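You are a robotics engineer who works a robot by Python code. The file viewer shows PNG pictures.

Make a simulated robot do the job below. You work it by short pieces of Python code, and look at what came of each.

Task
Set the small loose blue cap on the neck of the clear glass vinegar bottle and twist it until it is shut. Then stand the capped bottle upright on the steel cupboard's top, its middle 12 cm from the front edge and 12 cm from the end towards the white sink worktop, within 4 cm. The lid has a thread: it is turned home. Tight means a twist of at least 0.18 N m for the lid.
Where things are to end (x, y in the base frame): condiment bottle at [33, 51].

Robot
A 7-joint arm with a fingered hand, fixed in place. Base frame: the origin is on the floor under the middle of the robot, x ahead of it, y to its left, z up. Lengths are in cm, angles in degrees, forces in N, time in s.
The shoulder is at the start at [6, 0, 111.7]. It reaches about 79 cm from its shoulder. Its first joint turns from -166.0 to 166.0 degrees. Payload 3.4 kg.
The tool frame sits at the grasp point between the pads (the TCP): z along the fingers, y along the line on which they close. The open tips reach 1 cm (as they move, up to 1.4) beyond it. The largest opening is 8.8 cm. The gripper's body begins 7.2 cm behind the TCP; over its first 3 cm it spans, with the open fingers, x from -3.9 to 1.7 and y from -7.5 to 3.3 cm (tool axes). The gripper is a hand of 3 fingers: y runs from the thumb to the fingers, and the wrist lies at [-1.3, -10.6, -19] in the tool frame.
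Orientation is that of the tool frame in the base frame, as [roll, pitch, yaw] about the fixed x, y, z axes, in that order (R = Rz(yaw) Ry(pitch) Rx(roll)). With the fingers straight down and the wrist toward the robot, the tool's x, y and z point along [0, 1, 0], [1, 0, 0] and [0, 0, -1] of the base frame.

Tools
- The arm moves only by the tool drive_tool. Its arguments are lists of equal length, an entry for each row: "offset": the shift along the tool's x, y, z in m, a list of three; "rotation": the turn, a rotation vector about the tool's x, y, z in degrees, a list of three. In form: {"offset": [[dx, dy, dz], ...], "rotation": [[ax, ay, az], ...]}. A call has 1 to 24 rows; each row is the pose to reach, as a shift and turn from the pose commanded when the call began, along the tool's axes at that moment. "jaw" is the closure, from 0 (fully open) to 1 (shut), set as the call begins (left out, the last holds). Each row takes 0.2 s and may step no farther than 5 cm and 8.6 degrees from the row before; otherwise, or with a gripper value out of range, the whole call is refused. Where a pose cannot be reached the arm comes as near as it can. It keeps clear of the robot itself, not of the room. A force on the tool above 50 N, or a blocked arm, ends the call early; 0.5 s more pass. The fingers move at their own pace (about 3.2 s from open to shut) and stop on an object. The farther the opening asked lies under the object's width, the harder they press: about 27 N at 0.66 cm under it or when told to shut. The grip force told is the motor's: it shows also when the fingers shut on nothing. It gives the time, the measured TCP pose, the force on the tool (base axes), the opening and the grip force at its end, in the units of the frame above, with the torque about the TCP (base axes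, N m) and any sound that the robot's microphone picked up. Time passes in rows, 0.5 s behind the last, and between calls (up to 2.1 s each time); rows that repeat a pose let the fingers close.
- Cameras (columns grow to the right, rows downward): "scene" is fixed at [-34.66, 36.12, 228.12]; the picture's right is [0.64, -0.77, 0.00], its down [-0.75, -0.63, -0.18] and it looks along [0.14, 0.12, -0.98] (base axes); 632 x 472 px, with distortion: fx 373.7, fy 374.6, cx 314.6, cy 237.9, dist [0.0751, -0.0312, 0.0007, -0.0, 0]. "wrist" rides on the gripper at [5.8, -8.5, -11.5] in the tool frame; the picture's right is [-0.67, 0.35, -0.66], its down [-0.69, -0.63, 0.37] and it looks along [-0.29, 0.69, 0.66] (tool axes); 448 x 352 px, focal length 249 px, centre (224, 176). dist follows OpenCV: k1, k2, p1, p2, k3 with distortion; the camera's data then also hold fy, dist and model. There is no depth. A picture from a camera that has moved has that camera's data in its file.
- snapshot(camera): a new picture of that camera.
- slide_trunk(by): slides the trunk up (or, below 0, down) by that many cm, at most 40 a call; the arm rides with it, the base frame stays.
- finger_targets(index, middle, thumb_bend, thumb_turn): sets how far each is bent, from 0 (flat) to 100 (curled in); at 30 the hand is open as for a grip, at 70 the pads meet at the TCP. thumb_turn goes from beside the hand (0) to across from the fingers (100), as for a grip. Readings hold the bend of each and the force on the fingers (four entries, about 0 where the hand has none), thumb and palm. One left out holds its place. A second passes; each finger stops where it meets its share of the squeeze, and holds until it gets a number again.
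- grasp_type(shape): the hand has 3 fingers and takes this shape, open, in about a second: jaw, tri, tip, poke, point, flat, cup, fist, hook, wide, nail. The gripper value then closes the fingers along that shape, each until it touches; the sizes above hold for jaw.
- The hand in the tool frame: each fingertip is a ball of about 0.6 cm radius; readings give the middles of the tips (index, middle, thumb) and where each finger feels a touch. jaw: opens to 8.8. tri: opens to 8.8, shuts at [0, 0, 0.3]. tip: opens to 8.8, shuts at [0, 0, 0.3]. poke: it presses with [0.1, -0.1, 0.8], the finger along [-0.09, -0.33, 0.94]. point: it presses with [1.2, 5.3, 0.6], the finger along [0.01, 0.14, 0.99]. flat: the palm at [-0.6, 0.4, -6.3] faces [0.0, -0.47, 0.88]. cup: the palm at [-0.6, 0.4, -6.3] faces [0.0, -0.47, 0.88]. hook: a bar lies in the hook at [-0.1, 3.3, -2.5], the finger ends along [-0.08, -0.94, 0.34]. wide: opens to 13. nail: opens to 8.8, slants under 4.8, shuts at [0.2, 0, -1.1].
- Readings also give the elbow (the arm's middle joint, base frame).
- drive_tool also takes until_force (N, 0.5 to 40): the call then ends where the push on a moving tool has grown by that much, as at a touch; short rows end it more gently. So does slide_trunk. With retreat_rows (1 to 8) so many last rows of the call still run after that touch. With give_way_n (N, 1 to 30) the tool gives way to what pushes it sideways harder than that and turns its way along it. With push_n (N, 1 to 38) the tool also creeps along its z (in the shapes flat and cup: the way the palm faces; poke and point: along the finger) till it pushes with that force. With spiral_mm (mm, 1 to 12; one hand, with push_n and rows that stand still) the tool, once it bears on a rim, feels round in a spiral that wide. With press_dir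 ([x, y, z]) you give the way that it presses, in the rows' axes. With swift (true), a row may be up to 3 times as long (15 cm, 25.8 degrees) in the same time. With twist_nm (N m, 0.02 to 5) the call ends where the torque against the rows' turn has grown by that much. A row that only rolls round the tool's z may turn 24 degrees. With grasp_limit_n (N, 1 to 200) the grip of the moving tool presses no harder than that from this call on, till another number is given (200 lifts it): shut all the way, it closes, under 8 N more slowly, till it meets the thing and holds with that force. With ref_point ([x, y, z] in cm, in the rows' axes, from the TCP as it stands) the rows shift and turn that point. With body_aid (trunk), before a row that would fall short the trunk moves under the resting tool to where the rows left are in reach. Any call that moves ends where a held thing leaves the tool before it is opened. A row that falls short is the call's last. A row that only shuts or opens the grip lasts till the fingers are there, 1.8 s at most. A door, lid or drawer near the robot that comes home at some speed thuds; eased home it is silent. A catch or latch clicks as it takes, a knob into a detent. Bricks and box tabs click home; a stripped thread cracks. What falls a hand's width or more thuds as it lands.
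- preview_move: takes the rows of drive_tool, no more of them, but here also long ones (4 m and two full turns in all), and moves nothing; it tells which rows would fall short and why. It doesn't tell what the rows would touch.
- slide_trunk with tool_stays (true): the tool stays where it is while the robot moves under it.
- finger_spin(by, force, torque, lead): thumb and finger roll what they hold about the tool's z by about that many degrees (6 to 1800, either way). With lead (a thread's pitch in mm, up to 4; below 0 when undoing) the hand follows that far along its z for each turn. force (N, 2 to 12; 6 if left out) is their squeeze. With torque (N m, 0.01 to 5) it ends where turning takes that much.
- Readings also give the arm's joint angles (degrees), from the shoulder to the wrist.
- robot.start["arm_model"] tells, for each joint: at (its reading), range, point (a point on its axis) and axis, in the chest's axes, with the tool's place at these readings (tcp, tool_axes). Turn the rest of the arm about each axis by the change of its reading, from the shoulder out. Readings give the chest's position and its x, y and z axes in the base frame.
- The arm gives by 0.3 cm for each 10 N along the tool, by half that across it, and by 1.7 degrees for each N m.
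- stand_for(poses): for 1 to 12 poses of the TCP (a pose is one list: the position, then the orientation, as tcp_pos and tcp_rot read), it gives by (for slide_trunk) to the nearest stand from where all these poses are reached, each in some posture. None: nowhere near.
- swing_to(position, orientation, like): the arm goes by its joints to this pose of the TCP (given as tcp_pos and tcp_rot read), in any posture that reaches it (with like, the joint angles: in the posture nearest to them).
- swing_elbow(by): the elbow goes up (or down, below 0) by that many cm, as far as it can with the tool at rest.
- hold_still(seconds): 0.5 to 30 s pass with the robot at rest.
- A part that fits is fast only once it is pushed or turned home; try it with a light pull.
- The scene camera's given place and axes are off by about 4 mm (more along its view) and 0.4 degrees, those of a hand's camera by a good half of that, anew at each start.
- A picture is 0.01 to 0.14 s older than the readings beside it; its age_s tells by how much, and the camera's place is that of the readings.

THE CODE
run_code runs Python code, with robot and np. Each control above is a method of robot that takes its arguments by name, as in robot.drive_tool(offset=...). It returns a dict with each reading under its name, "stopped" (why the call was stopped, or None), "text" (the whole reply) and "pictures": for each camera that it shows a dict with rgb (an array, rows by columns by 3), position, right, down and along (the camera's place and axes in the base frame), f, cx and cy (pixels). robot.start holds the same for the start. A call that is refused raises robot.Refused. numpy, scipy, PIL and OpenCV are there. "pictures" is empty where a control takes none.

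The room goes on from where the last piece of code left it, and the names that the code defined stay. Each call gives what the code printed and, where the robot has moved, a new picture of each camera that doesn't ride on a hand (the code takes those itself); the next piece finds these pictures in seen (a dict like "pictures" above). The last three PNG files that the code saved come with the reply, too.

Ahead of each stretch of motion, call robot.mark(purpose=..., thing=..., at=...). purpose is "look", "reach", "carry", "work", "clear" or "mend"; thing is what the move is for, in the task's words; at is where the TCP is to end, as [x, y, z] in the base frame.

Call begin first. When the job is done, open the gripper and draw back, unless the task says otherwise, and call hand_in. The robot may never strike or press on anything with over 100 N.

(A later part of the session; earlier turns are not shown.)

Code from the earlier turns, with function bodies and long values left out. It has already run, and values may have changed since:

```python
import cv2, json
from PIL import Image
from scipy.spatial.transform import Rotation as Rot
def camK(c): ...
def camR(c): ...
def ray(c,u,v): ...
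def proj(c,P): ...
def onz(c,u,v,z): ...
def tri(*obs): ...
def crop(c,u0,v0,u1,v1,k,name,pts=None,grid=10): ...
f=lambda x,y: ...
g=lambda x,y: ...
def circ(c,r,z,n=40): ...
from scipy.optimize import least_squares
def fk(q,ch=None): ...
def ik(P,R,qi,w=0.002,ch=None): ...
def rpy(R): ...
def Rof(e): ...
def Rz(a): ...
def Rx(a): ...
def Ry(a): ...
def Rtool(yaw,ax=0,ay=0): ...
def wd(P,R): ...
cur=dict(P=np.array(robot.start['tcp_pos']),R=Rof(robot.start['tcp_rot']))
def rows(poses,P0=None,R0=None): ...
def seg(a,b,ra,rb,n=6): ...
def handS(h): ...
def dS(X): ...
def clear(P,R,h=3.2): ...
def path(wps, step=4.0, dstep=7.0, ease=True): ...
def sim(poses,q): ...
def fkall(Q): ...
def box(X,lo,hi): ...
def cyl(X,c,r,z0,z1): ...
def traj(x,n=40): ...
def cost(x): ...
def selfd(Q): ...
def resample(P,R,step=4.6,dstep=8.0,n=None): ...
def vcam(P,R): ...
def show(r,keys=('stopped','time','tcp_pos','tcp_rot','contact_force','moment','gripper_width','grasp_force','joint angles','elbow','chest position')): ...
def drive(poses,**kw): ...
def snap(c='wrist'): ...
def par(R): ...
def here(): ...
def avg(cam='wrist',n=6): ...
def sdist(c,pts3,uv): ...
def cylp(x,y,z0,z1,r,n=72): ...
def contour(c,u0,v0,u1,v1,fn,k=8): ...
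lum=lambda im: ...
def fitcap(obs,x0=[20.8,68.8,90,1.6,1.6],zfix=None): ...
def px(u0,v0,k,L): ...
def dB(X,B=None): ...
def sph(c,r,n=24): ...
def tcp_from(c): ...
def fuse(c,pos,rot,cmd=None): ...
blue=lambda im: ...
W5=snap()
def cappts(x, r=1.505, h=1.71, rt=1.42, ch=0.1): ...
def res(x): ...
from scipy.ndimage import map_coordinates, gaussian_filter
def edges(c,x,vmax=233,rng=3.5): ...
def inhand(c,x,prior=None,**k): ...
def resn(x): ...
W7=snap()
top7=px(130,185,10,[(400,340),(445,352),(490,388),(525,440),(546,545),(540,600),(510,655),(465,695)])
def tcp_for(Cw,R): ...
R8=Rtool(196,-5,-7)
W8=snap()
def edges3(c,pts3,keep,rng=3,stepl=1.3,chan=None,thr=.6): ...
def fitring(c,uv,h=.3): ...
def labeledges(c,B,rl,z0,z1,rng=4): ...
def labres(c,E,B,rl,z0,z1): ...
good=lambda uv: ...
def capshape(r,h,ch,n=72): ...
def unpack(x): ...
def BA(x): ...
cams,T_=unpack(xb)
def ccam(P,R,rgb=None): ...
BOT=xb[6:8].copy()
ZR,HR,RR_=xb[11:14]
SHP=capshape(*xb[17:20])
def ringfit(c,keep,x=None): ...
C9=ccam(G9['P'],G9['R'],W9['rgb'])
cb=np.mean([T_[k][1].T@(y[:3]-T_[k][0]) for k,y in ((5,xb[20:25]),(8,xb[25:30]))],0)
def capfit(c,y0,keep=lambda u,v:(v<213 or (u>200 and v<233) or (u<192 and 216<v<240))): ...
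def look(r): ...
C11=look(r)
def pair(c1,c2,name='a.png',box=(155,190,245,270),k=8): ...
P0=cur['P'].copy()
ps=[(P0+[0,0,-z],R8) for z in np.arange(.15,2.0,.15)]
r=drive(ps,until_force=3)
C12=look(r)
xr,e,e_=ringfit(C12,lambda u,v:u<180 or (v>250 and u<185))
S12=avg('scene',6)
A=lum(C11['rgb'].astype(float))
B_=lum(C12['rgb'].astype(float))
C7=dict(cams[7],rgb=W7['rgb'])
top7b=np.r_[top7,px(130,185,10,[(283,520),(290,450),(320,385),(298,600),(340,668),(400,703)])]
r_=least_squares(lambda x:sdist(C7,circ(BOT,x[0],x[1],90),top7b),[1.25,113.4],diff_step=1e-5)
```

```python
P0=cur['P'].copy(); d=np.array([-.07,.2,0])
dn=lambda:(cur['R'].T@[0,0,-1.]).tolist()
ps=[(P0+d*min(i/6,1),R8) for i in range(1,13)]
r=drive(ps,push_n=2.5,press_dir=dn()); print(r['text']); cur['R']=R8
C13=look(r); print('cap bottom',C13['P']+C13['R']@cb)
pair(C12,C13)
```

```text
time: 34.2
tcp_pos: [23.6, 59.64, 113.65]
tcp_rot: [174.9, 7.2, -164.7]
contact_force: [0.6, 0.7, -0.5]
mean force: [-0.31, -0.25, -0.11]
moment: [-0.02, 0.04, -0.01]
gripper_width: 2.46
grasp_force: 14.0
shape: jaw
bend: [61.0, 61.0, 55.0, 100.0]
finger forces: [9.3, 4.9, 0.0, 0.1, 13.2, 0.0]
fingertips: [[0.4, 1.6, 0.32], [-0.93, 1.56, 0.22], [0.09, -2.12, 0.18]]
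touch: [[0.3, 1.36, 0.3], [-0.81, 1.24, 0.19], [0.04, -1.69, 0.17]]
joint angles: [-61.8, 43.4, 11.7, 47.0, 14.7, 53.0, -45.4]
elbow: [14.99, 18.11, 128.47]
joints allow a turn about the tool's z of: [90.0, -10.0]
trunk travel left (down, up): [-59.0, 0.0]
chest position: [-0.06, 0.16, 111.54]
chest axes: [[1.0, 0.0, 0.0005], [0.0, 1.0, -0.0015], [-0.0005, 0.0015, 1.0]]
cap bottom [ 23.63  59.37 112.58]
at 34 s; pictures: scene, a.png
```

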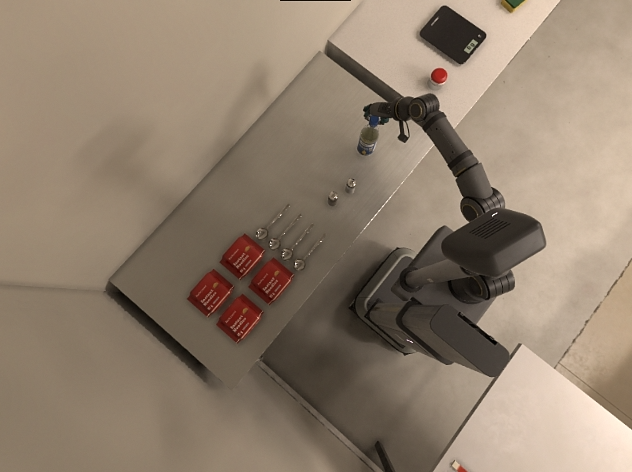

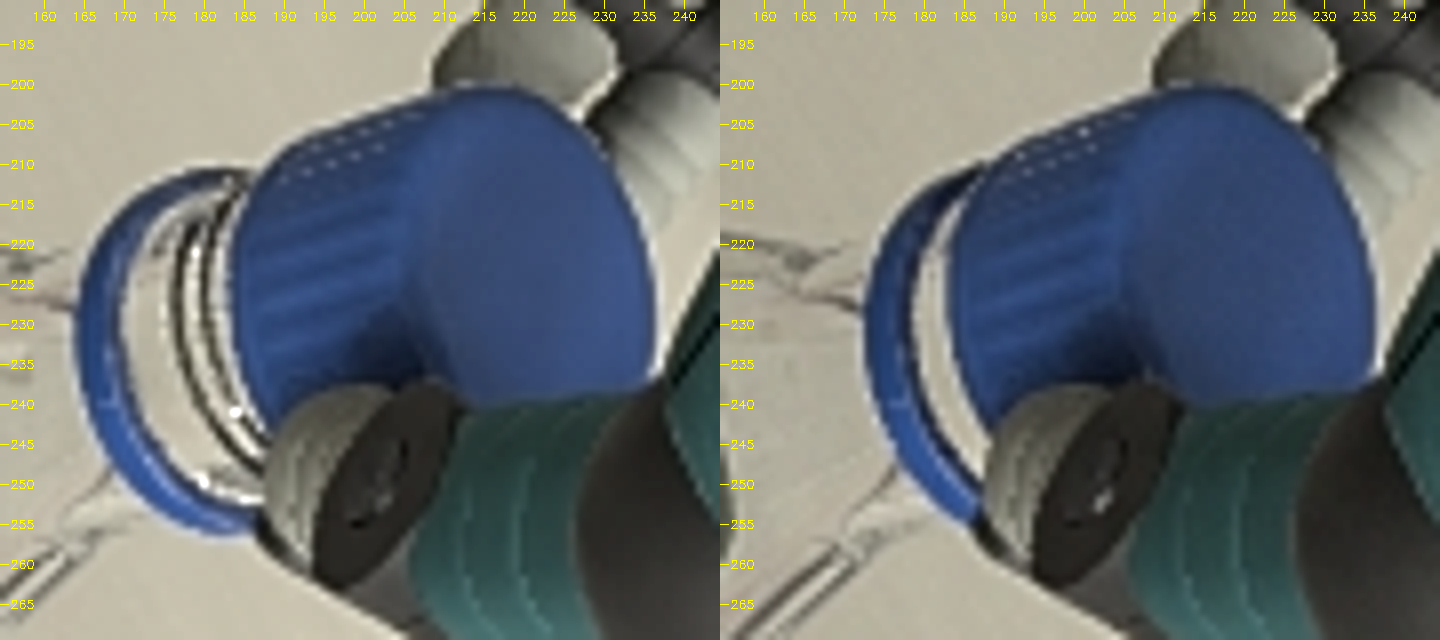

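```python
robot.mark(purpose='work',thing='small blue cap',at=[23.6,59.6,113.3])
P0=cur['P'].copy()
r=drive([(P0,R8)]*6,push_n=4,press_dir=dn()); print(r['text']); cur['R']=R8
C14=look(r); print('cap bottom',C14['P']+C14['R']@cb)
pair(C13,C14)
Cc=np.array([-.15,-.12,.22])
def turn(angles,dz=0):
    C=cur['P']+cur['R']@Cc; out=[]
    for a in angles:
        R=Rz(a)@cur['R']; out.append((C-R@Cc+[0,0,dz*a/angles[-1]],R))
    return out
ps=turn(np.linspace(0,-72,13)[1:]); print([round(wd(*p_),1) for p_ in ps]); print(robot.preview_move(**rows(ps))['text'])
```

```text
time: 35.6
tcp_pos: [23.63, 59.59, 113.44]
tcp_rot: [174.9, 7.3, -164.8]
contact_force: [-0.5, -0.9, 4.2]
mean force: [-0.03, -0.8, 2.39]
moment: [-0.05, -0.02, -0.02]
gripper_width: 2.45
grasp_force: 13.7
shape: jaw
bend: [61.0, 61.0, 56.0, 100.0]
finger forces: [8.5, 4.9, 0.1, 0.0, 13.9, 0.0]
fingertips: [[0.61, 1.59, 0.31], [-0.93, 1.56, 0.22], [0.09, -2.12, 0.18]]
touch: [[0.39, 1.31, 0.34], [-0.8, 1.29, 0.17], [0.03, -1.68, 0.19]]
joint angles: [-61.7, 43.5, 11.8, 47.5, 14.8, 52.4, -45.6]
elbow: [14.99, 18.11, 128.47]
joints allow a turn about the tool's z of: [90.0, -10.0]
trunk travel left (down, up): [-59.0, 0.0]
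chest position: [-0.11, 0.09, 111.69]
chest axes: [[1.0, 0.0, 0.0006], [0.0, 1.0, -0.0009], [-0.0006, 0.0009, 1.0]]
cap bottom [ 23.64  59.41 112.31]
[np.float64(54.6), np.float64(54.2), np.float64(53.9), np.float64(53.7), np.float64(53.7), np.float64(53.9), np.float64(54.2), np.float64(54.7), np.float64(55.2), np.float64(56.0), np.float64(56.8), np.float64(57.7)]
every row is in reach
fingertips at the last pose, as now bent (base frame): [[24.8, 61.1, 113.0], [25.6, 59.9, 113.2], [22.0, 58.6, 112.8]]
at 36 s; pictures: scene, a.png
```

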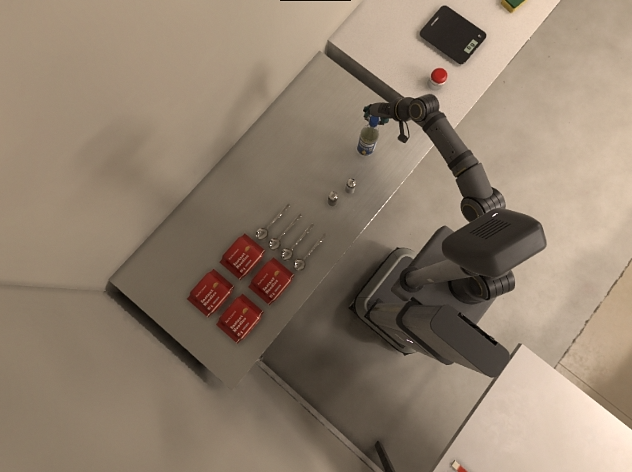

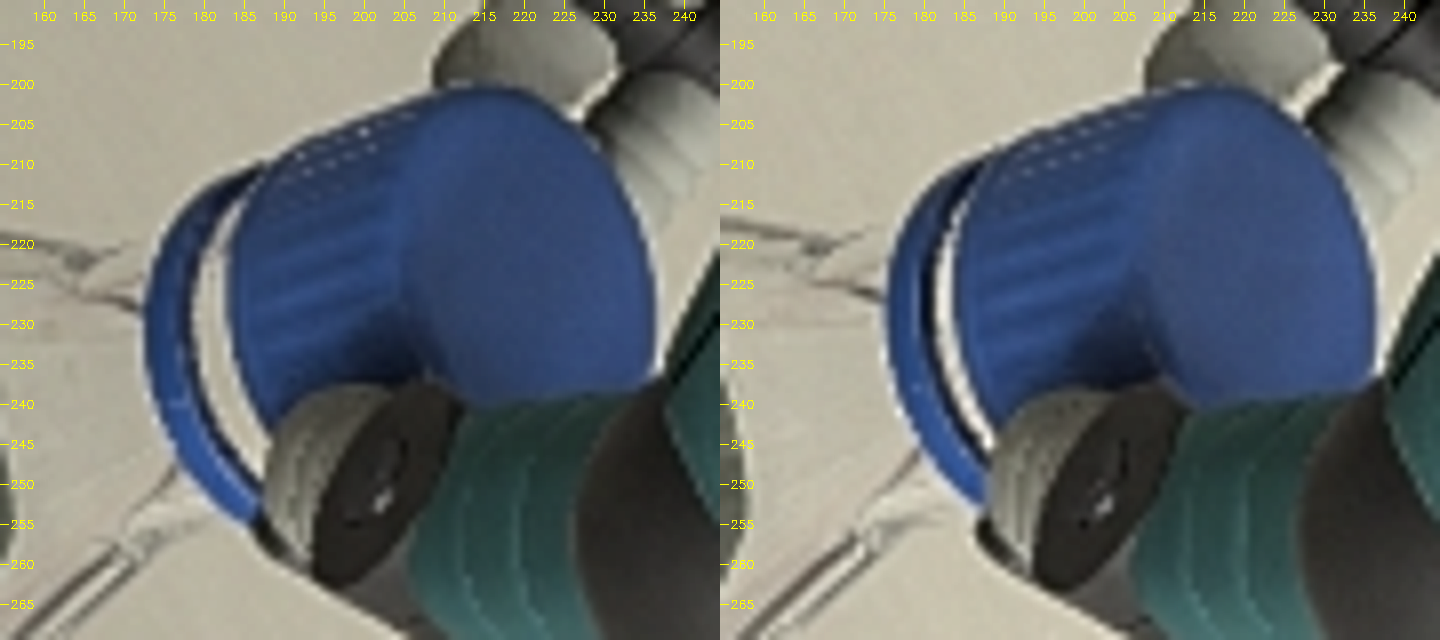

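```python
C14['rgb']=avg('wrist',6)['rgb']
import PIL.ImageDraw as D
img=Image.new('RGB',(1300,800),'white'); dr=D.Draw(img)
for (n,c),col in zip((('5',W5),('7',W7),('8',W8),('9',C9),('13',C13),('14',C14)),('black','gray','green','blue','orange','red')):
    im=c['rgb'].astype(float); us=np.arange(172,242,.1)
    v=np.mean([map_coordinates(im[...,2],[226+dv-(us-185)*.04,us],order=3) for dv in np.arange(-3,3.1,1)],0)
    L=np.mean([map_coordinates(lum(im),[226+dv-(us-185)*.04,us],order=3) for dv in np.arange(-3,3.1,1)],0)
    g_=np.gradient(gaussian_filter(L,3))
    a=us[(us>181)&(us<186)][g_[(us>181)&(us<186)].argmin()]; b=us[(us>233)&(us<238)][g_[(us>233)&(us<238)].argmax()]
    print(n,round(a,1),round(b,1),round(b-a,1))
    dr.line([((u-172)*18,790-l*9) for u,l in zip(us,L)],fill=col,width=2)
for u in range(175,242,5): dr.text(((u-172)*18,780),str(u),fill='black')
img.save('b.png')
for tl in (-5,0,5):
    uv=proj(C14,SHP@Rot.from_rotvec(np.radians(tl)*np.array([-.92,.39,0])).as_matrix().T+C14['P']+C14['R']@cb); print(tl,np.ptp(uv[:,0]))
crop(dict(rgb=(C14['rgb']*1.5).clip(0,255).astype(np.uint8)),168,192,245,265,14,'a.png',grid=5);
```

```text
5 182.5 235.6 53.1
7 182.8 236.3 53.5
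8 182.5 235.9 53.4
9 181.5 235.6 54.1
13 182.7 236.3 53.6
14 183.4 236.4 53.0
-5 55.16165876394879
0 53.98534363021463
5 52.45545652480638
at 36 s; pictures: b.png, a.png
```

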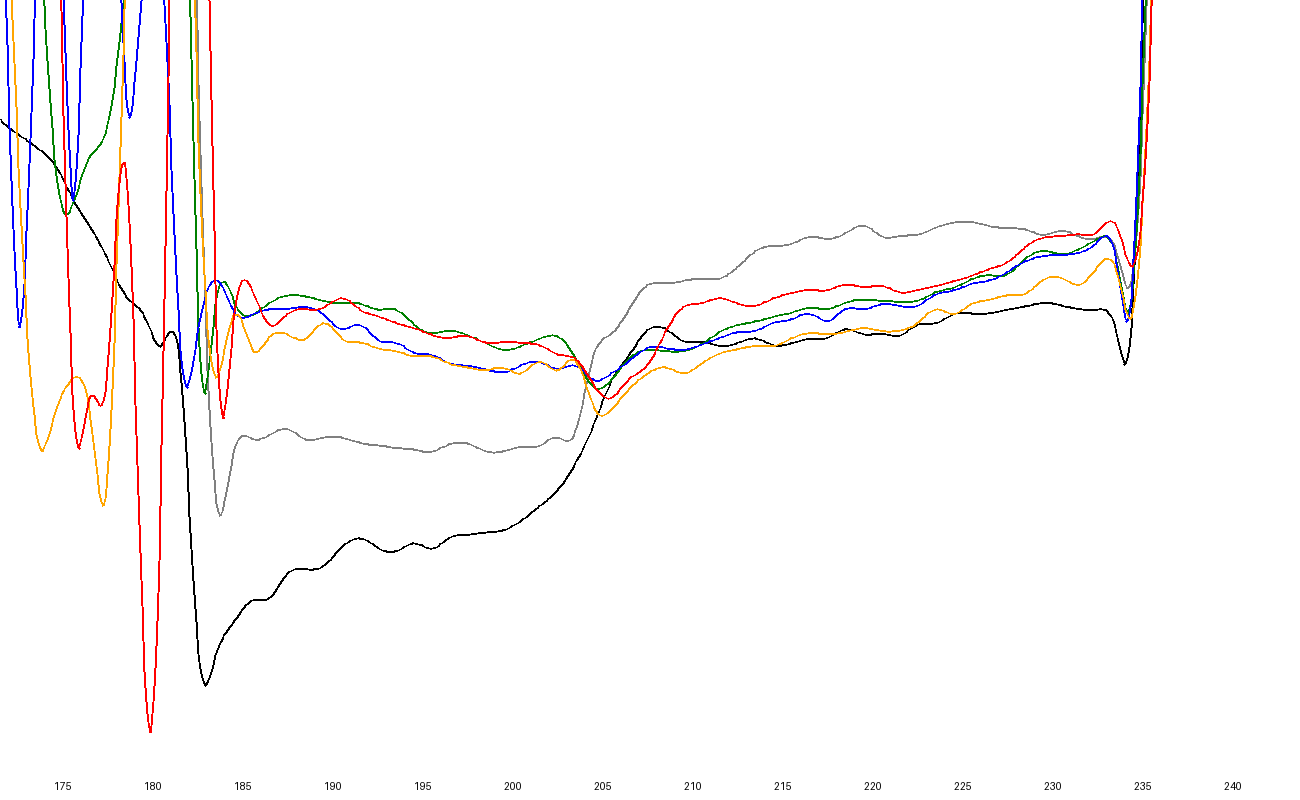

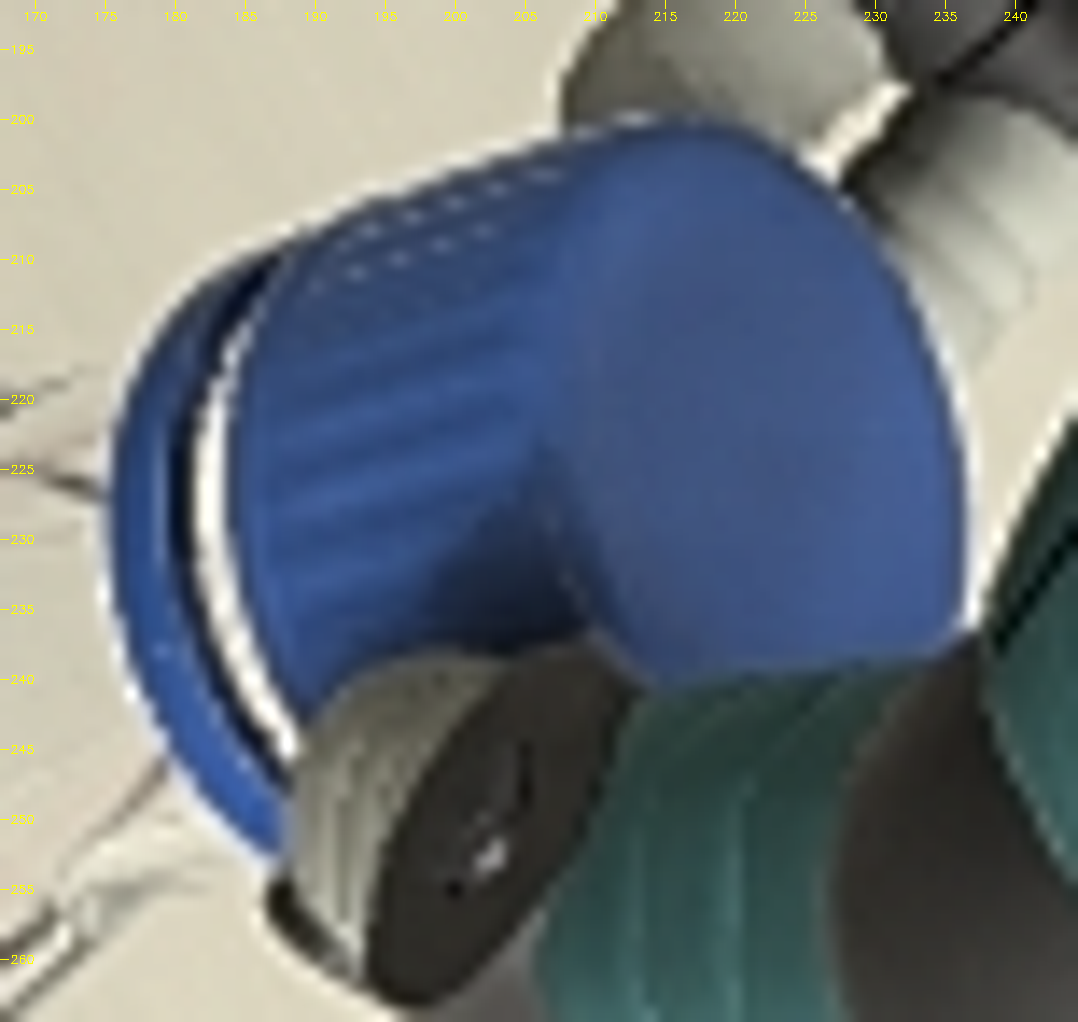

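```python
ang=-np.r_[3,8,np.arange(14,63,6),66,68]
ps=turn(ang)
r=drive(ps,push_n=4,press_dir=dn(),twist_nm=0.14); print(r['text'])
if r['stopped'] is None: cur['R']=ps[-1][1]
C15=look(r); print('cap bottom',C15['P']+C15['R']@cb)
pair(C14,C15)
def unwrap(c,B=None,z0=91.5,z1=102.7,a0=-200,a1=-40):
    B=BOT if B is None else B
    a,z=np.meshgrid(np.radians(np.arange(a0,a1,.2)),np.arange(z1,z0,-.05))
    uv=proj(c,np.c_[B[0]+3.18*np.cos(a.ravel()),B[1]+3.18*np.sin(a.ravel()),z.ravel()]).astype(np.float32)
    im=cv2.remap(c['rgb'],uv[:,0].reshape(a.shape),uv[:,1].reshape(a.shape),cv2.INTER_CUBIC)
    for k in range(a0,a1,10): cv2.line(im,((k-a0)*5,0),((k-a0)*5,10),(255,0,0),1)
    return im
C8=dict(cams[8],rgb=W8['rgb'])
Image.fromarray(np.concatenate([unwrap(c) for c in (C7,C14,C15)])).save('b.png')
```

```text
time: 38.8
tcp_pos: [23.78, 59.77, 113.38]
tcp_rot: [174.9, 6.8, 127.4]
contact_force: [1.0, -0.5, 2.9]
moment: [-0.01, 0.04, 0.02]
gripper_width: 2.45
grasp_force: 13.4
shape: jaw
bend: [61.0, 61.0, 56.0, 100.0]
finger forces: [9.3, 4.6, 0.1, 0.1, 13.1, 0.0]
fingertips: [[0.61, 1.59, 0.31], [-0.93, 1.56, 0.22], [0.09, -2.12, 0.18]]
touch: [[0.37, 1.33, 0.37], [-0.71, 1.33, 0.24], [0.03, -1.67, 0.2]]
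joint angles: [-89.4, 54.7, -26.0, 30.3, -10.7, 68.6, 40.7]
elbow: [7.61, 22.84, 124.42]
joints allow a turn about the tool's z of: [0.0, -60.0]
trunk travel left (down, up): [-59.0, 0.0]
chest position: [-0.13, 0.13, 111.68]
chest axes: [[1.0, 0.0, 0.0008], [0.0, 1.0, -0.0012], [-0.0008, 0.0012, 1.0]]
cap bottom [ 23.62  59.63 112.24]
at 39 s; pictures: scene, a.png, b.png
```

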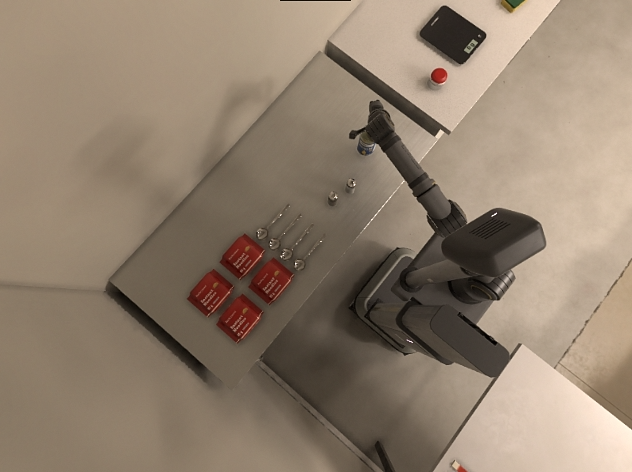

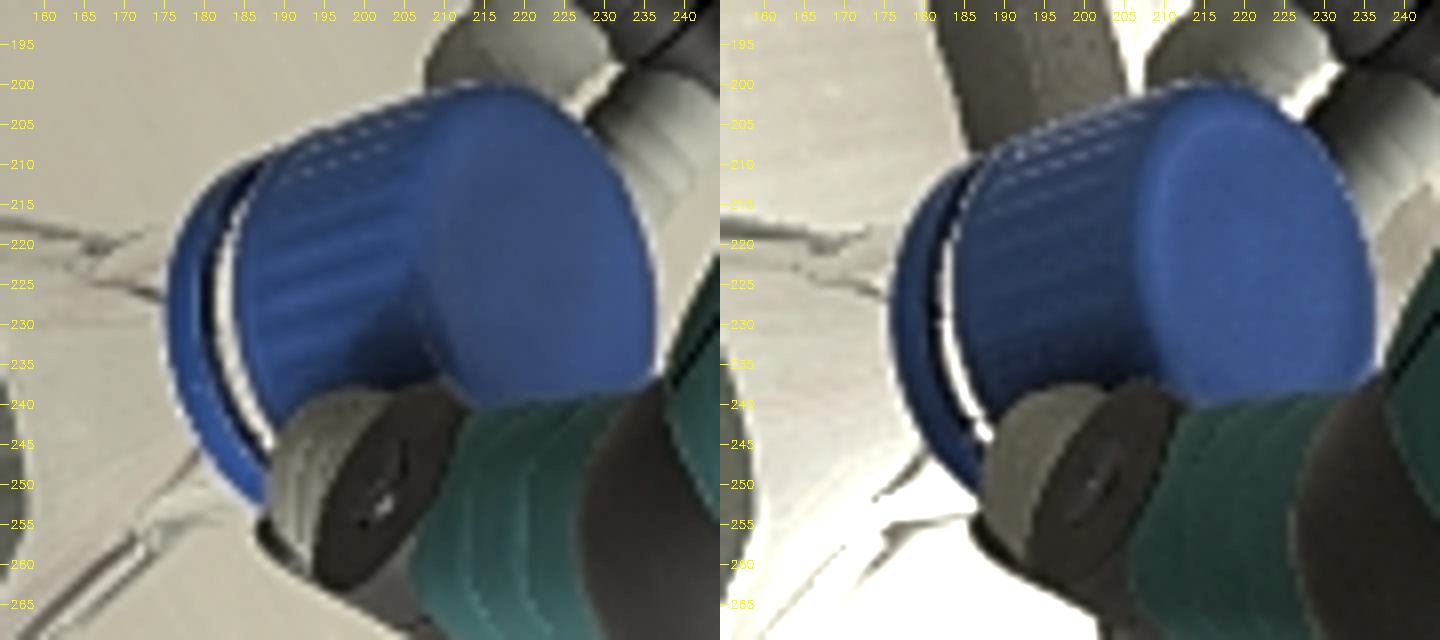

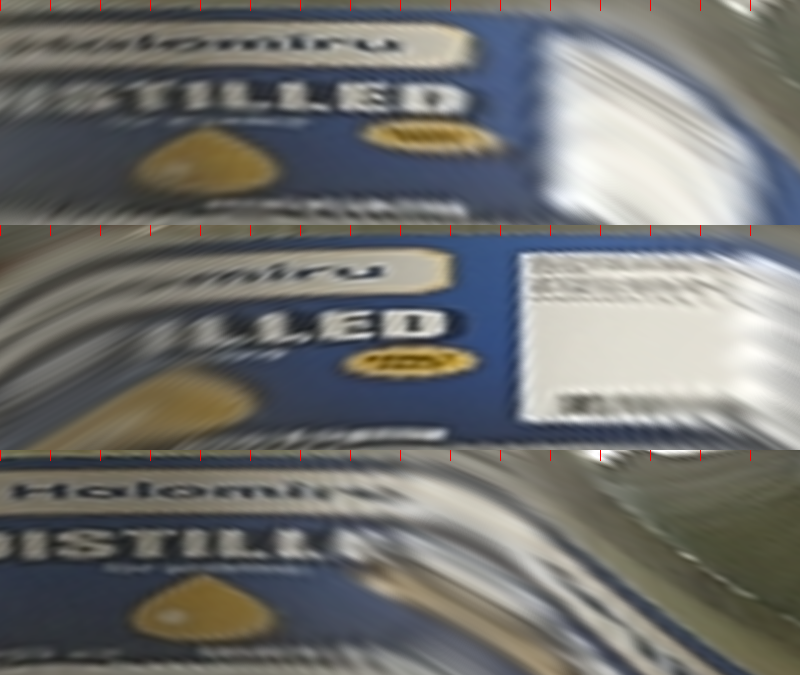

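```python
C0=cur['P']+cur['R']@Cc; print(C0)
AXL,AYL=-6,8
print([(y,round(wd(C0-Rtool(y,AXL,AYL)@Cc,Rtool(y,AXL,AYL)),1)) for y in range(92,200,6)])
def ease(n):
    v=np.ones(n); v[0]=v[-1]=.5; return np.cumsum(v)/v.sum()
def windback(yaw,zc,still=2):
    C=cur['P']+cur['R']@Cc; a=par(cur['R']); b=np.array([yaw,AXL,AYL]); n=int(np.ceil(np.linalg.norm(b-a)/8.2))+1
    ps=[(cur['P'],cur['R'])]*still
    for s_ in ease(n):
        R=Rtool(*(a+(b-a)*s_)); ps.append((np.r_[C[:2],C[2]+(zc-C[2])*s_]-R@Cc,R))
    return ps
ps=windback(188,C0[2]+.1); print(len(ps),robot.preview_move(**rows(ps))['text'])
```

```text
[ 23.81  59.57 113.17]
[(92, np.float64(58.8)), (98, np.float64(57.7)), (104, np.float64(56.6)), (110, np.float64(55.7)), (116, np.float64(54.8)), (122, np.float64(54.1)), (128, np.float64(53.6)), (134, np.float64(53.1)), (140, np.float64(52.9)), (146, np.float64(52.8)), (152, np.float64(52.9)), (158, np.float64(53.1)), (164, np.float64(53.5)), (170, np.float64(54.1)), (176, np.float64(54.8)), (182, np.float64(55.6)), (188, np.float64(56.5)), (194, np.float64(57.6))]
11 every row is in reach
fingertips at the last pose, as now bent (base frame): [[22.8, 61.2, 113.2], [24.2, 61.4, 113.0], [23.9, 57.6, 112.8]]
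at 39 s; pictures: scene
```

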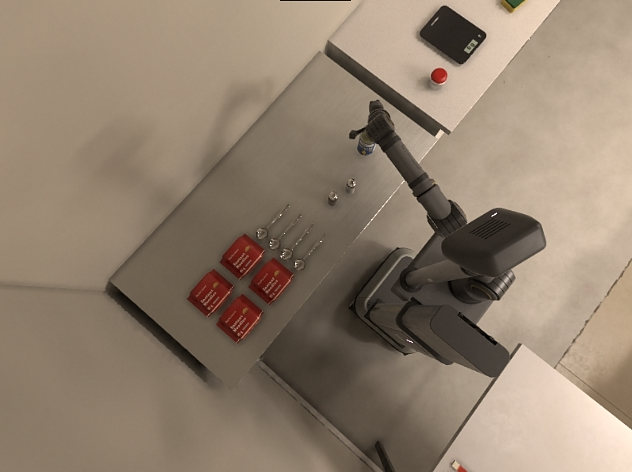

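```python
robot.mark(purpose='work',thing='small blue cap',at=[23.7,59.6,113.3])
ps=windback(189,C0[2]+.08,still=3)
r=drive(ps,jaw=0.5); show(r); print(r['fingertips'],r['finger forces'])
C16=look(r)
def capmodel(zb): return np.r_[SHP+np.r_[BOT,zb],circ(BOT,RR_,ZR-HR,72)]
def whole(c,keep=lambda u,v:(v<233 or (u<190 and v<250)),zb=112.2):
    d=np.zeros(3)
    for rng in (5,2):
        uv=edges3(c,capmodel(zb)+d,keep,rng=rng,thr=1.5)
        r_=least_squares(lambda y:sdist(c,capmodel(zb)+d+y,uv),np.zeros(3),loss='soft_l1',f_scale=.3); d=d+r_.x
    return d,np.std(r_.fun),uv
d,e,uv=whole(C16); print(d,e,'cap centre in tool',C16['R'].T@(np.r_[BOT,112.2+.9]+d-C16['P']),C16['R'].T@(np.r_[BOT,112.2+.9]-C16['P']))
crop(C16,150,160,280,290,8,'a.png',pts=uv);
```

```text
{'stopped': None, 'time': 42.9, 'tcp_pos': [23.79, 59.51, 113.08], 'tcp_rot': [173.9, -7.7, -170.2], 'contact_force': [0.5, -1.1, 0.0], 'moment': [0.02, 0.01, -0.04], 'gripper_width': 4.35, 'grasp_force': 0.1, 'joint angles': [-58.2, 51.2, 15.4, 36.3, 19.0, 61.4, -36.8], 'elbow': [17.14, 19.53, 125.64], 'chest position': [-0.02, 0.23, 111.76]}
[[0.5, 2.75, 0.27], [-0.93, 2.78, 0.34], [0.03, -2.89, 0.15]] [0.1, 0.1, 0.0, 0.1, 0.0, 0.1]
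[-0.   0.  -0.1] 0.17940108264421462 cap centre in tool [-0.08  0.1   0.18] [-0.07  0.1   0.08]
at 43 s; pictures: scene, a.png
```

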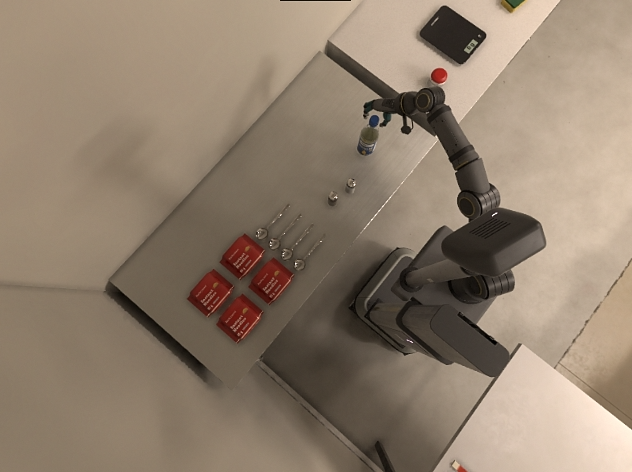

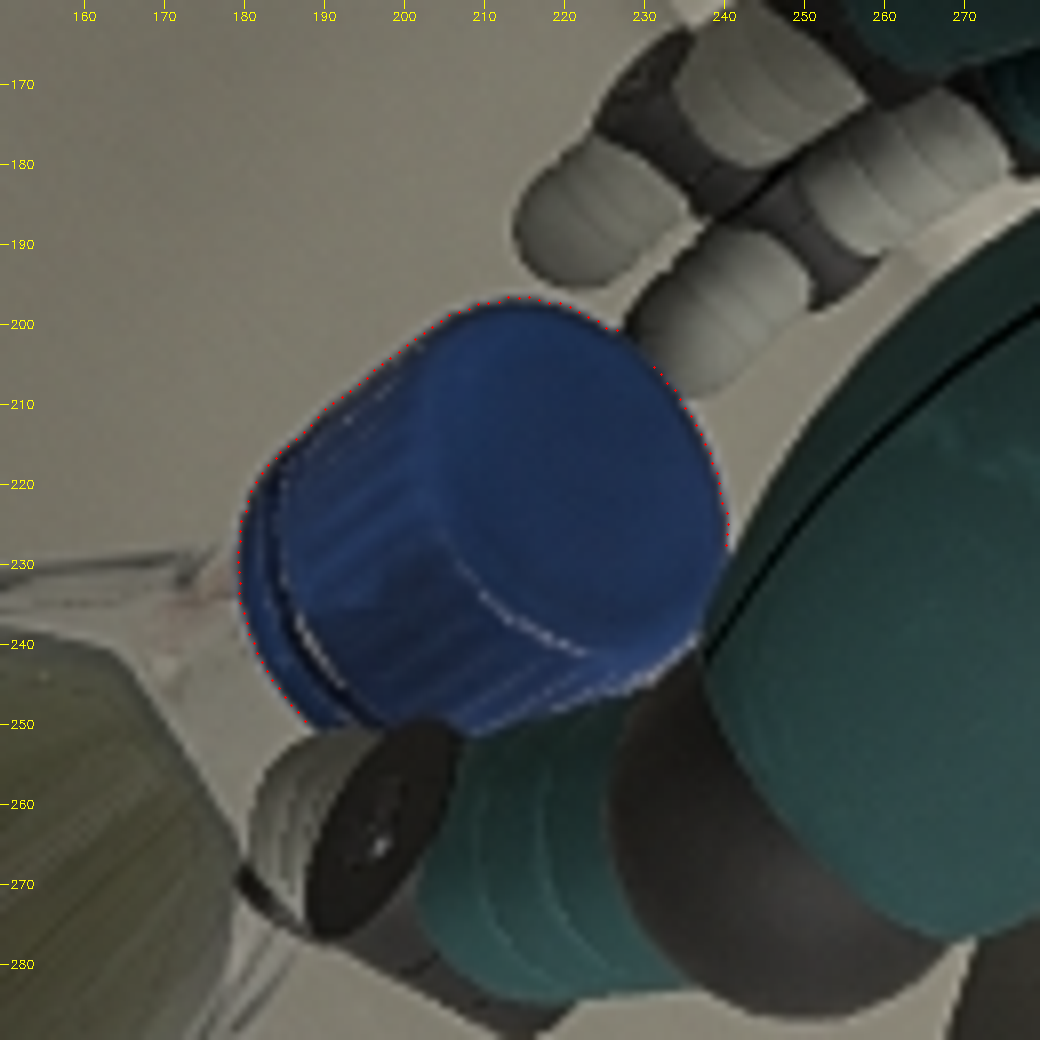

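```python
def stroke(deg,shift=(0,0,0),push=4,twist=0.14,grip=16,step=6.5):
    P0,R0=cur['P'].copy(),cur['R']; P1=P0+R0@np.array(shift,float)
    r=drive([(P1,R0)],jaw=1.0,grasp_limit_n=grip) if not np.any(shift) else drive([(P1,R0)]*2,jaw=1.0,grasp_limit_n=grip)
    print('grip',r['time'],r['gripper_width'],r['grasp_force'],r['finger forces'],r['contact_force'],r.get('touch'))
    if not(2.1<r['gripper_width']<3.1 and r['grasp_force']>.6*grip): return r
    ps=turn(-deg*ease(int(np.ceil(deg/step))+1))
    r=drive(ps,push_n=push,press_dir=dn(),twist_nm=twist)
    if r['stopped'] is None: cur['R']=ps[-1][1]; cur['P'][:2]=ps[-1][0][:2]
    return r
r=stroke(85,shift=(.05,.14,0)); print(r['text'])
C17=look(r); pair(C16,C17); Image.fromarray(np.concatenate([unwrap(c,a0=-240,a1=-80) for c in (C15,C17)])).save('b.png')
```

```text
grip 44.9 2.5 11.3 [6.4, 3.5, 0.1, 0.0, 9.4, 0.0] [0.3, 0.3, -0.2] [[0.61, 1.11, 0.34], [-0.63, 1.12, 0.26], [-0.1, -1.89, 0.22]]
time: 48.6
tcp_pos: [23.81, 59.66, 112.98]
tcp_rot: [173.8, -8.4, 104.7]
contact_force: [1.2, -0.3, 3.3]
moment: [-0.02, 0.04, 0.02]
gripper_width: 2.33
grasp_force: 15.8
shape: jaw
bend: [63.0, 63.0, 55.0, 100.0]
finger forces: [10.5, 5.4, 0.1, 0.0, 13.8, 0.0]
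fingertips: [[0.52, 1.42, 0.24], [-0.92, 1.54, 0.32], [0.07, -2.21, 0.2]]
touch: [[0.39, 1.06, 0.33], [-0.77, 1.17, 0.33], [0.03, -1.9, 0.16]]
joint angles: [-93.9, 52.6, -31.9, 37.5, -10.8, 67.8, 69.6]
elbow: [6.22, 22.55, 125.48]
joints allow a turn about the tool's z of: [0.0, -110.0]
trunk travel left (down, up): [-59.0, 0.0]
chest position: [-0.06, 0.2, 111.76]
chest axes: [[1.0, 0.0, 0.0008], [0.0, 1.0, -0.0012], [-0.0008, 0.0012, 1.0]]
at 49 s; pictures: scene, a.png, b.png
```

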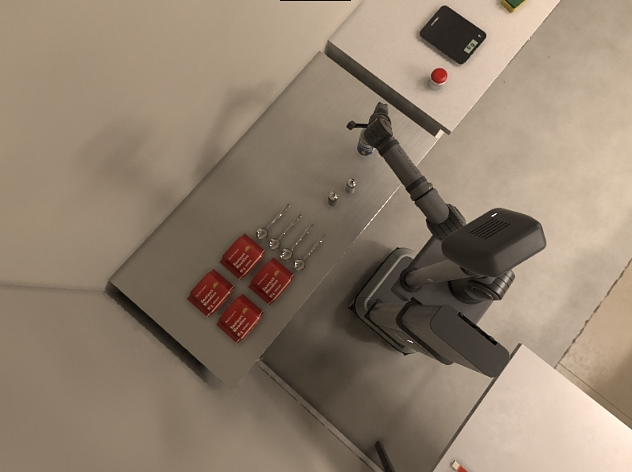

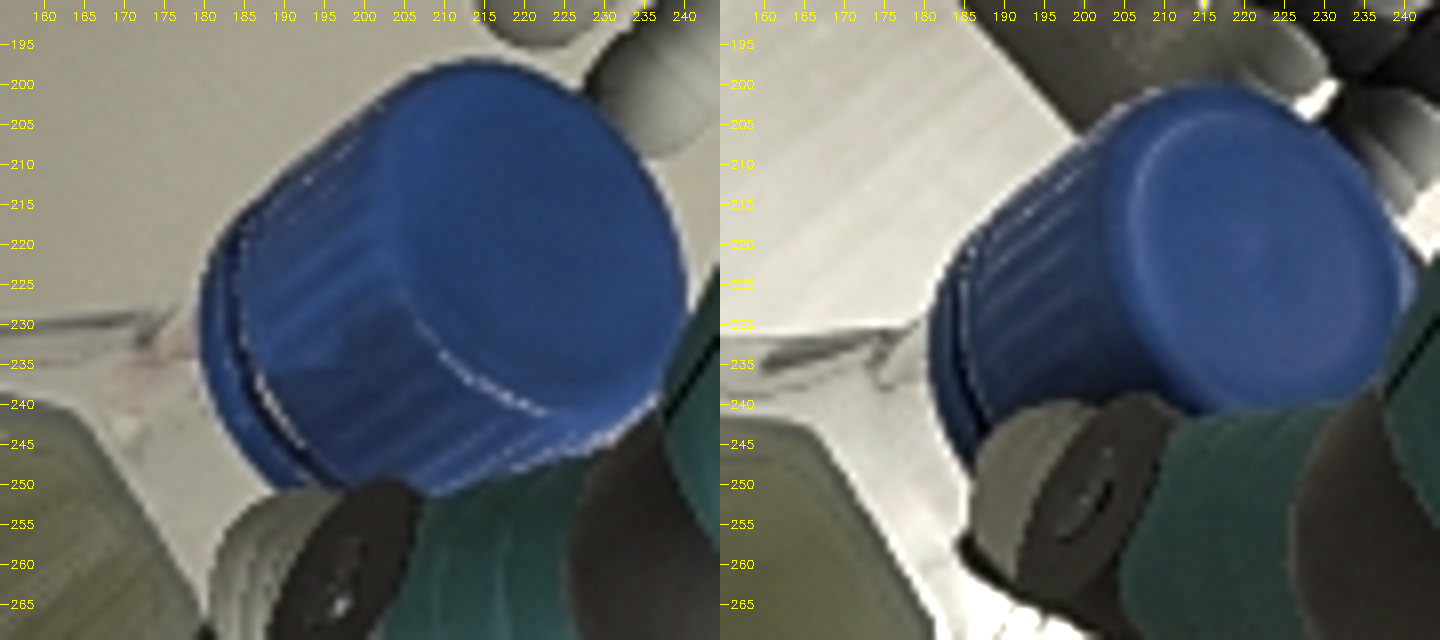

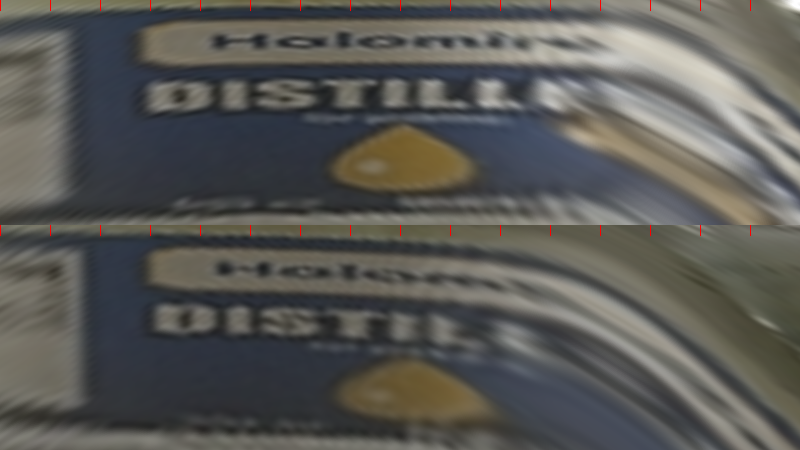

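```python
def regrip(yaw=188,dz=.05):
    ps=windback(yaw,(cur['P']+cur['R']@Cc)[2]+dz,still=3)
    r=drive(ps,jaw=0.52); c=look(r); d,e,uv=whole(c)
    ct=c['R'].T@(np.r_[BOT,112.2+.9]+d-c['P']); print('back',r['stopped'],r['tcp_pos'],r['contact_force'],'fit',d,e,ct)
    return c,ct,r
C18,ct,r=regrip()
if r['stopped'] is None and np.linalg.norm(ct[:2]-[-.14,-.1])<.35:
    r=stroke(85,push=6,grip=18); print(r['text'])
C19=look(r); pair(C18,C19); Image.fromarray(np.concatenate([unwrap(c,a0=-240,a1=-80) for c in (C17,C19)])).save('b.png')
```

```text
back None [23.61, 59.77, 112.75] [-0.1, -0.9, 0.4] fit [-0.09  0.16 -0.35] 0.23364920926143745 [-0.1  -0.04  0.05]
grip 55.3 2.22 13.0 [8.7, 3.7, 0.0, 0.0, 11.5, 0.0] [-1.3, 1.2, -0.1] [[0.59, 0.89, 0.29], [-0.9, 0.86, 0.35], [-0.1, -2.11, 0.3]]
time: 59.0
tcp_pos: [23.82, 59.82, 112.57]
tcp_rot: [173.9, -8.5, 103.9]
contact_force: [1.9, 0.0, 7.2]
moment: [-0.01, 0.04, 0.05]
gripper_width: 2.05
grasp_force: 17.7
shape: jaw
bend: [64.0, 64.0, 55.0, 100.0]
finger forces: [13.4, 7.0, 0.0, 0.1, 17.8, 0.0]
fingertips: [[0.47, 1.14, 0.25], [-0.9, 1.25, 0.29], [0.03, -2.44, 0.23]]
touch: [[0.3, 0.92, 0.29], [-0.9, 0.89, 0.34], [-0.11, -2.08, 0.35]]
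joint angles: [-93.1, 53.5, -30.2, 36.2, -12.4, 68.6, 71.0]
elbow: [6.47, 22.88, 124.85]
joints allow a turn about the tool's z of: [0.0, -110.0]
trunk travel left (down, up): [-59.0, 0.0]
chest position: [-0.07, 0.03, 111.6]
chest axes: [[1.0, 0.0, 0.0009], [0.0, 1.0, -0.001], [-0.0009, 0.001, 1.0]]
at 59 s; pictures: scene, a.png, b.png
```

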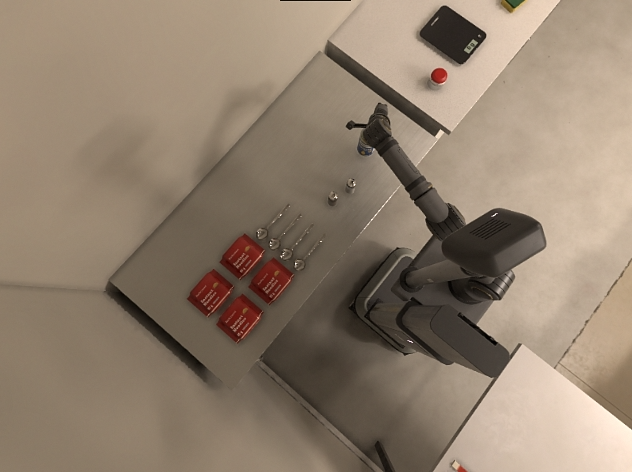

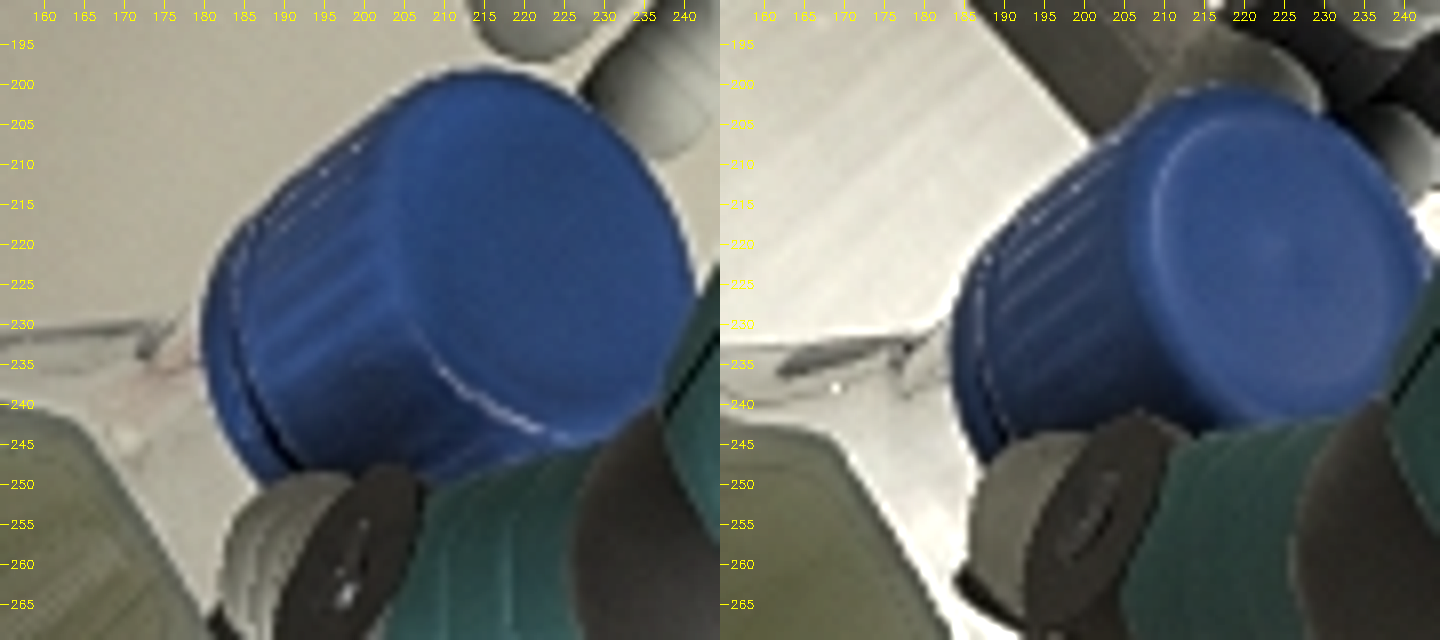

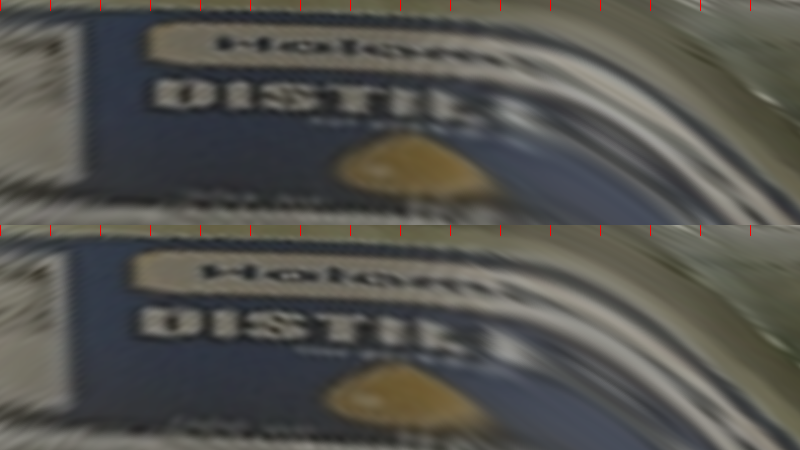

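```python
for n,c in (('15',C15),('16',C16),('17',C17),('18',C18),('19',C19)):
    d=np.zeros(4)
    keep=lambda u,v:(v<228 or (u<190 and v<245)) and not(222<u<238 and v<216)
    M=lambda y:capmodel(112.15+y[3])+y[:3]
    for rng in (7,3,2):
        uv=edges3(c,M(d),keep,rng=rng,thr=1.5)
        r_=least_squares(lambda y:np.r_[sdist(c,M(d+y),uv),(d[2]+y[2]+.1)/.05],np.zeros(4),loss='soft_l1',f_scale=.5); d=d+r_.x
    print(n,d,np.std(r_.fun).round(2),c['R'].T@(np.r_[BOT,113.05+d[3]]+d[:3]-c['P']),c['P'])
pair(C17,C19,box=(150,150,290,290),k=5); crop(C19,0,0,448,352,2,'b.png',grid=50);
```

```text
15 [ 0.1   0.01 -0.1   0.03] 0.5 [-0.15 -0.01  0.39] [ 23.74  59.75 113.35]
16 [-0.    0.   -0.1   0.06] 0.17 [-0.08  0.1   0.17] [ 23.74  59.48 113.18]
17 [-0.1  -0.12 -0.1  -0.04] 0.61 [-0.18 -0.16  0.03] [ 23.78  59.67 112.99]
18 [-0.12 -0.02 -0.1  -0.04] 0.17 [-0.02 -0.2  -0.12] [ 23.59  59.78 112.81]
19 [-0.15 -0.07 -0.1  -0.13] 0.45 [-0.2  -0.3  -0.27] [ 23.89  59.83 112.62]
at 59 s; pictures: a.png, b.png
```

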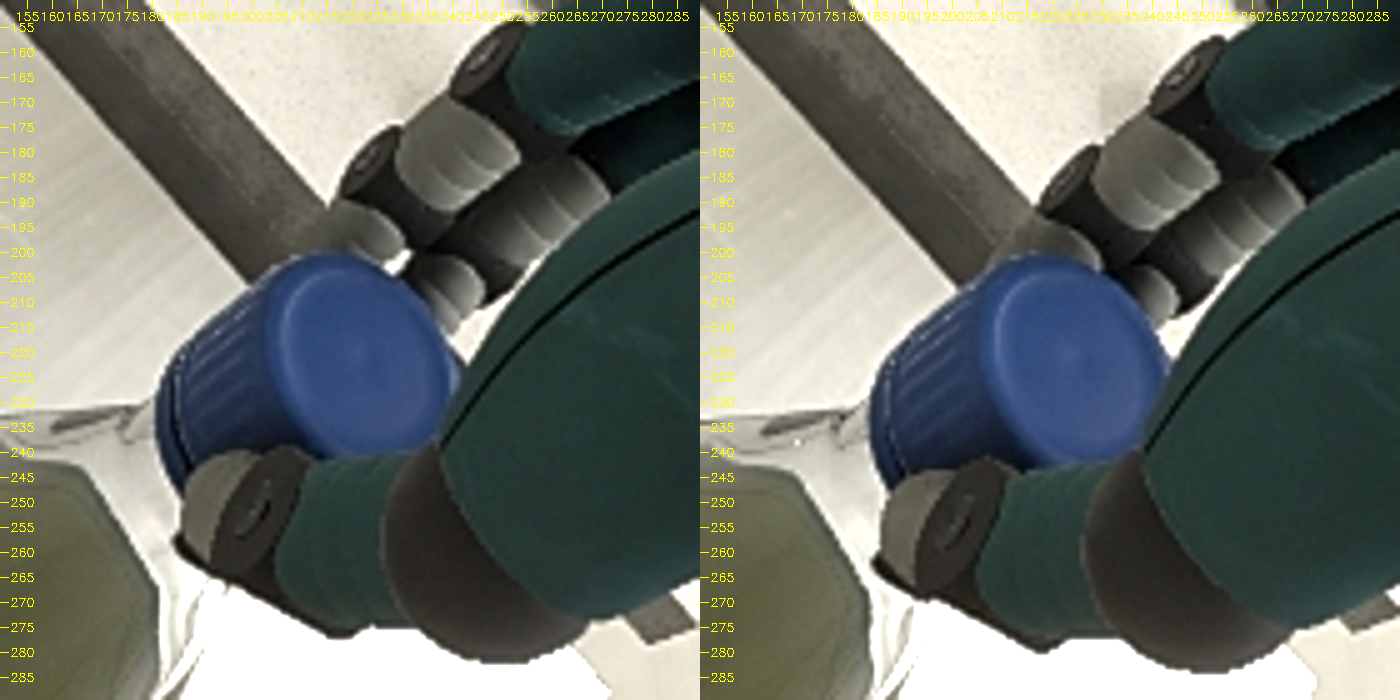

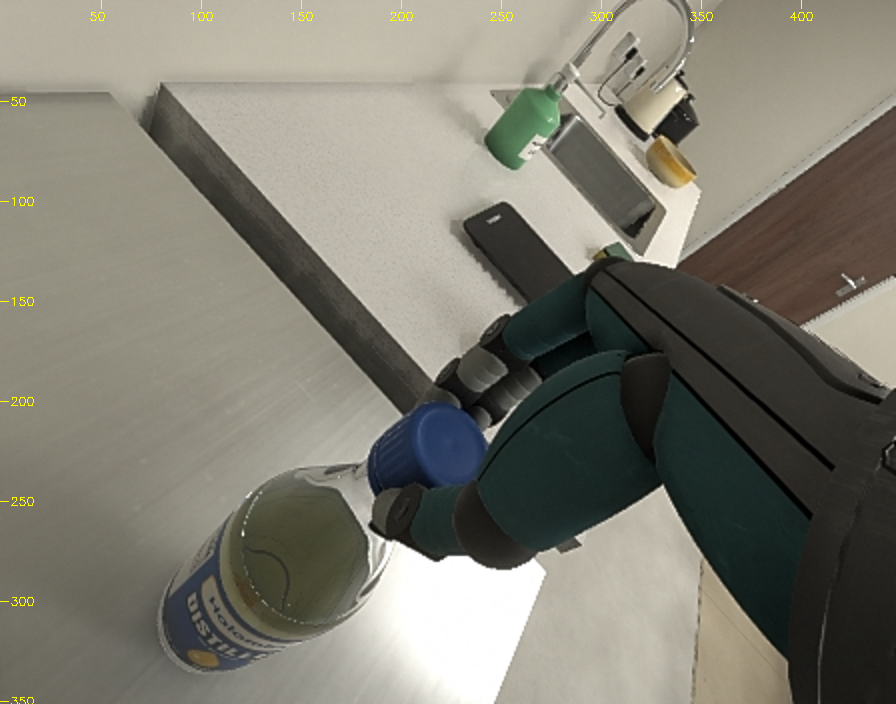

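```python
def whole2(c):
    d=np.array([0,0,-.1,-.1])
    keep=lambda u,v:(v<228 or (u<190 and v<245)) and not(222<u<238 and v<216)
    M=lambda y:capmodel(112.15+y[3])+y[:3]
    for rng in (7,3,2):
        uv=edges3(c,M(d),keep,rng=rng,thr=1.5)
        r_=least_squares(lambda y:np.r_[sdist(c,M(d+y),uv),(d[2]+y[2]+.1)/.05],np.zeros(4),loss='soft_l1',f_scale=.5); d=d+r_.x
    ct=c['R'].T@(np.r_[BOT,113.05+d[3]]+d[:3]-c['P']); print('fit',d,np.std(r_.fun).round(2),'cap in tool',ct,'tcp',c['P']); return ct
def regrip(yaw=188,d=(0,0,.2)):
    ps=windback(yaw,(cur['P']+cur['R']@Cc)[2],still=3); n=len(ps)
    ps=[(P+np.array(d)*np.clip((i-1)/6,0,1),R) for i,(P,R) in enumerate(ps)]
    r=drive(ps,jaw=0.52); c=look(r); print('back',r['stopped'],r['tcp_pos'],r['contact_force'])
    return c,whole2(c),r
C20,ct,r=regrip(d=(-.1,-.12,.78))
pair(C18,C20); Image.fromarray(np.concatenate([unwrap(c) for c in (C16,C18,C20)])).save('b.png')
```

```text
back None [23.49, 59.64, 113.08] [0.6, 0.5, -0.5]
fit [-0.22 -0.13 -0.1  -0.14] 0.18 cap in tool [-0.08 -0.19  0.21] tcp [ 23.49  59.62 113.05]
at 65 s; pictures: scene, a.png, b.png
```

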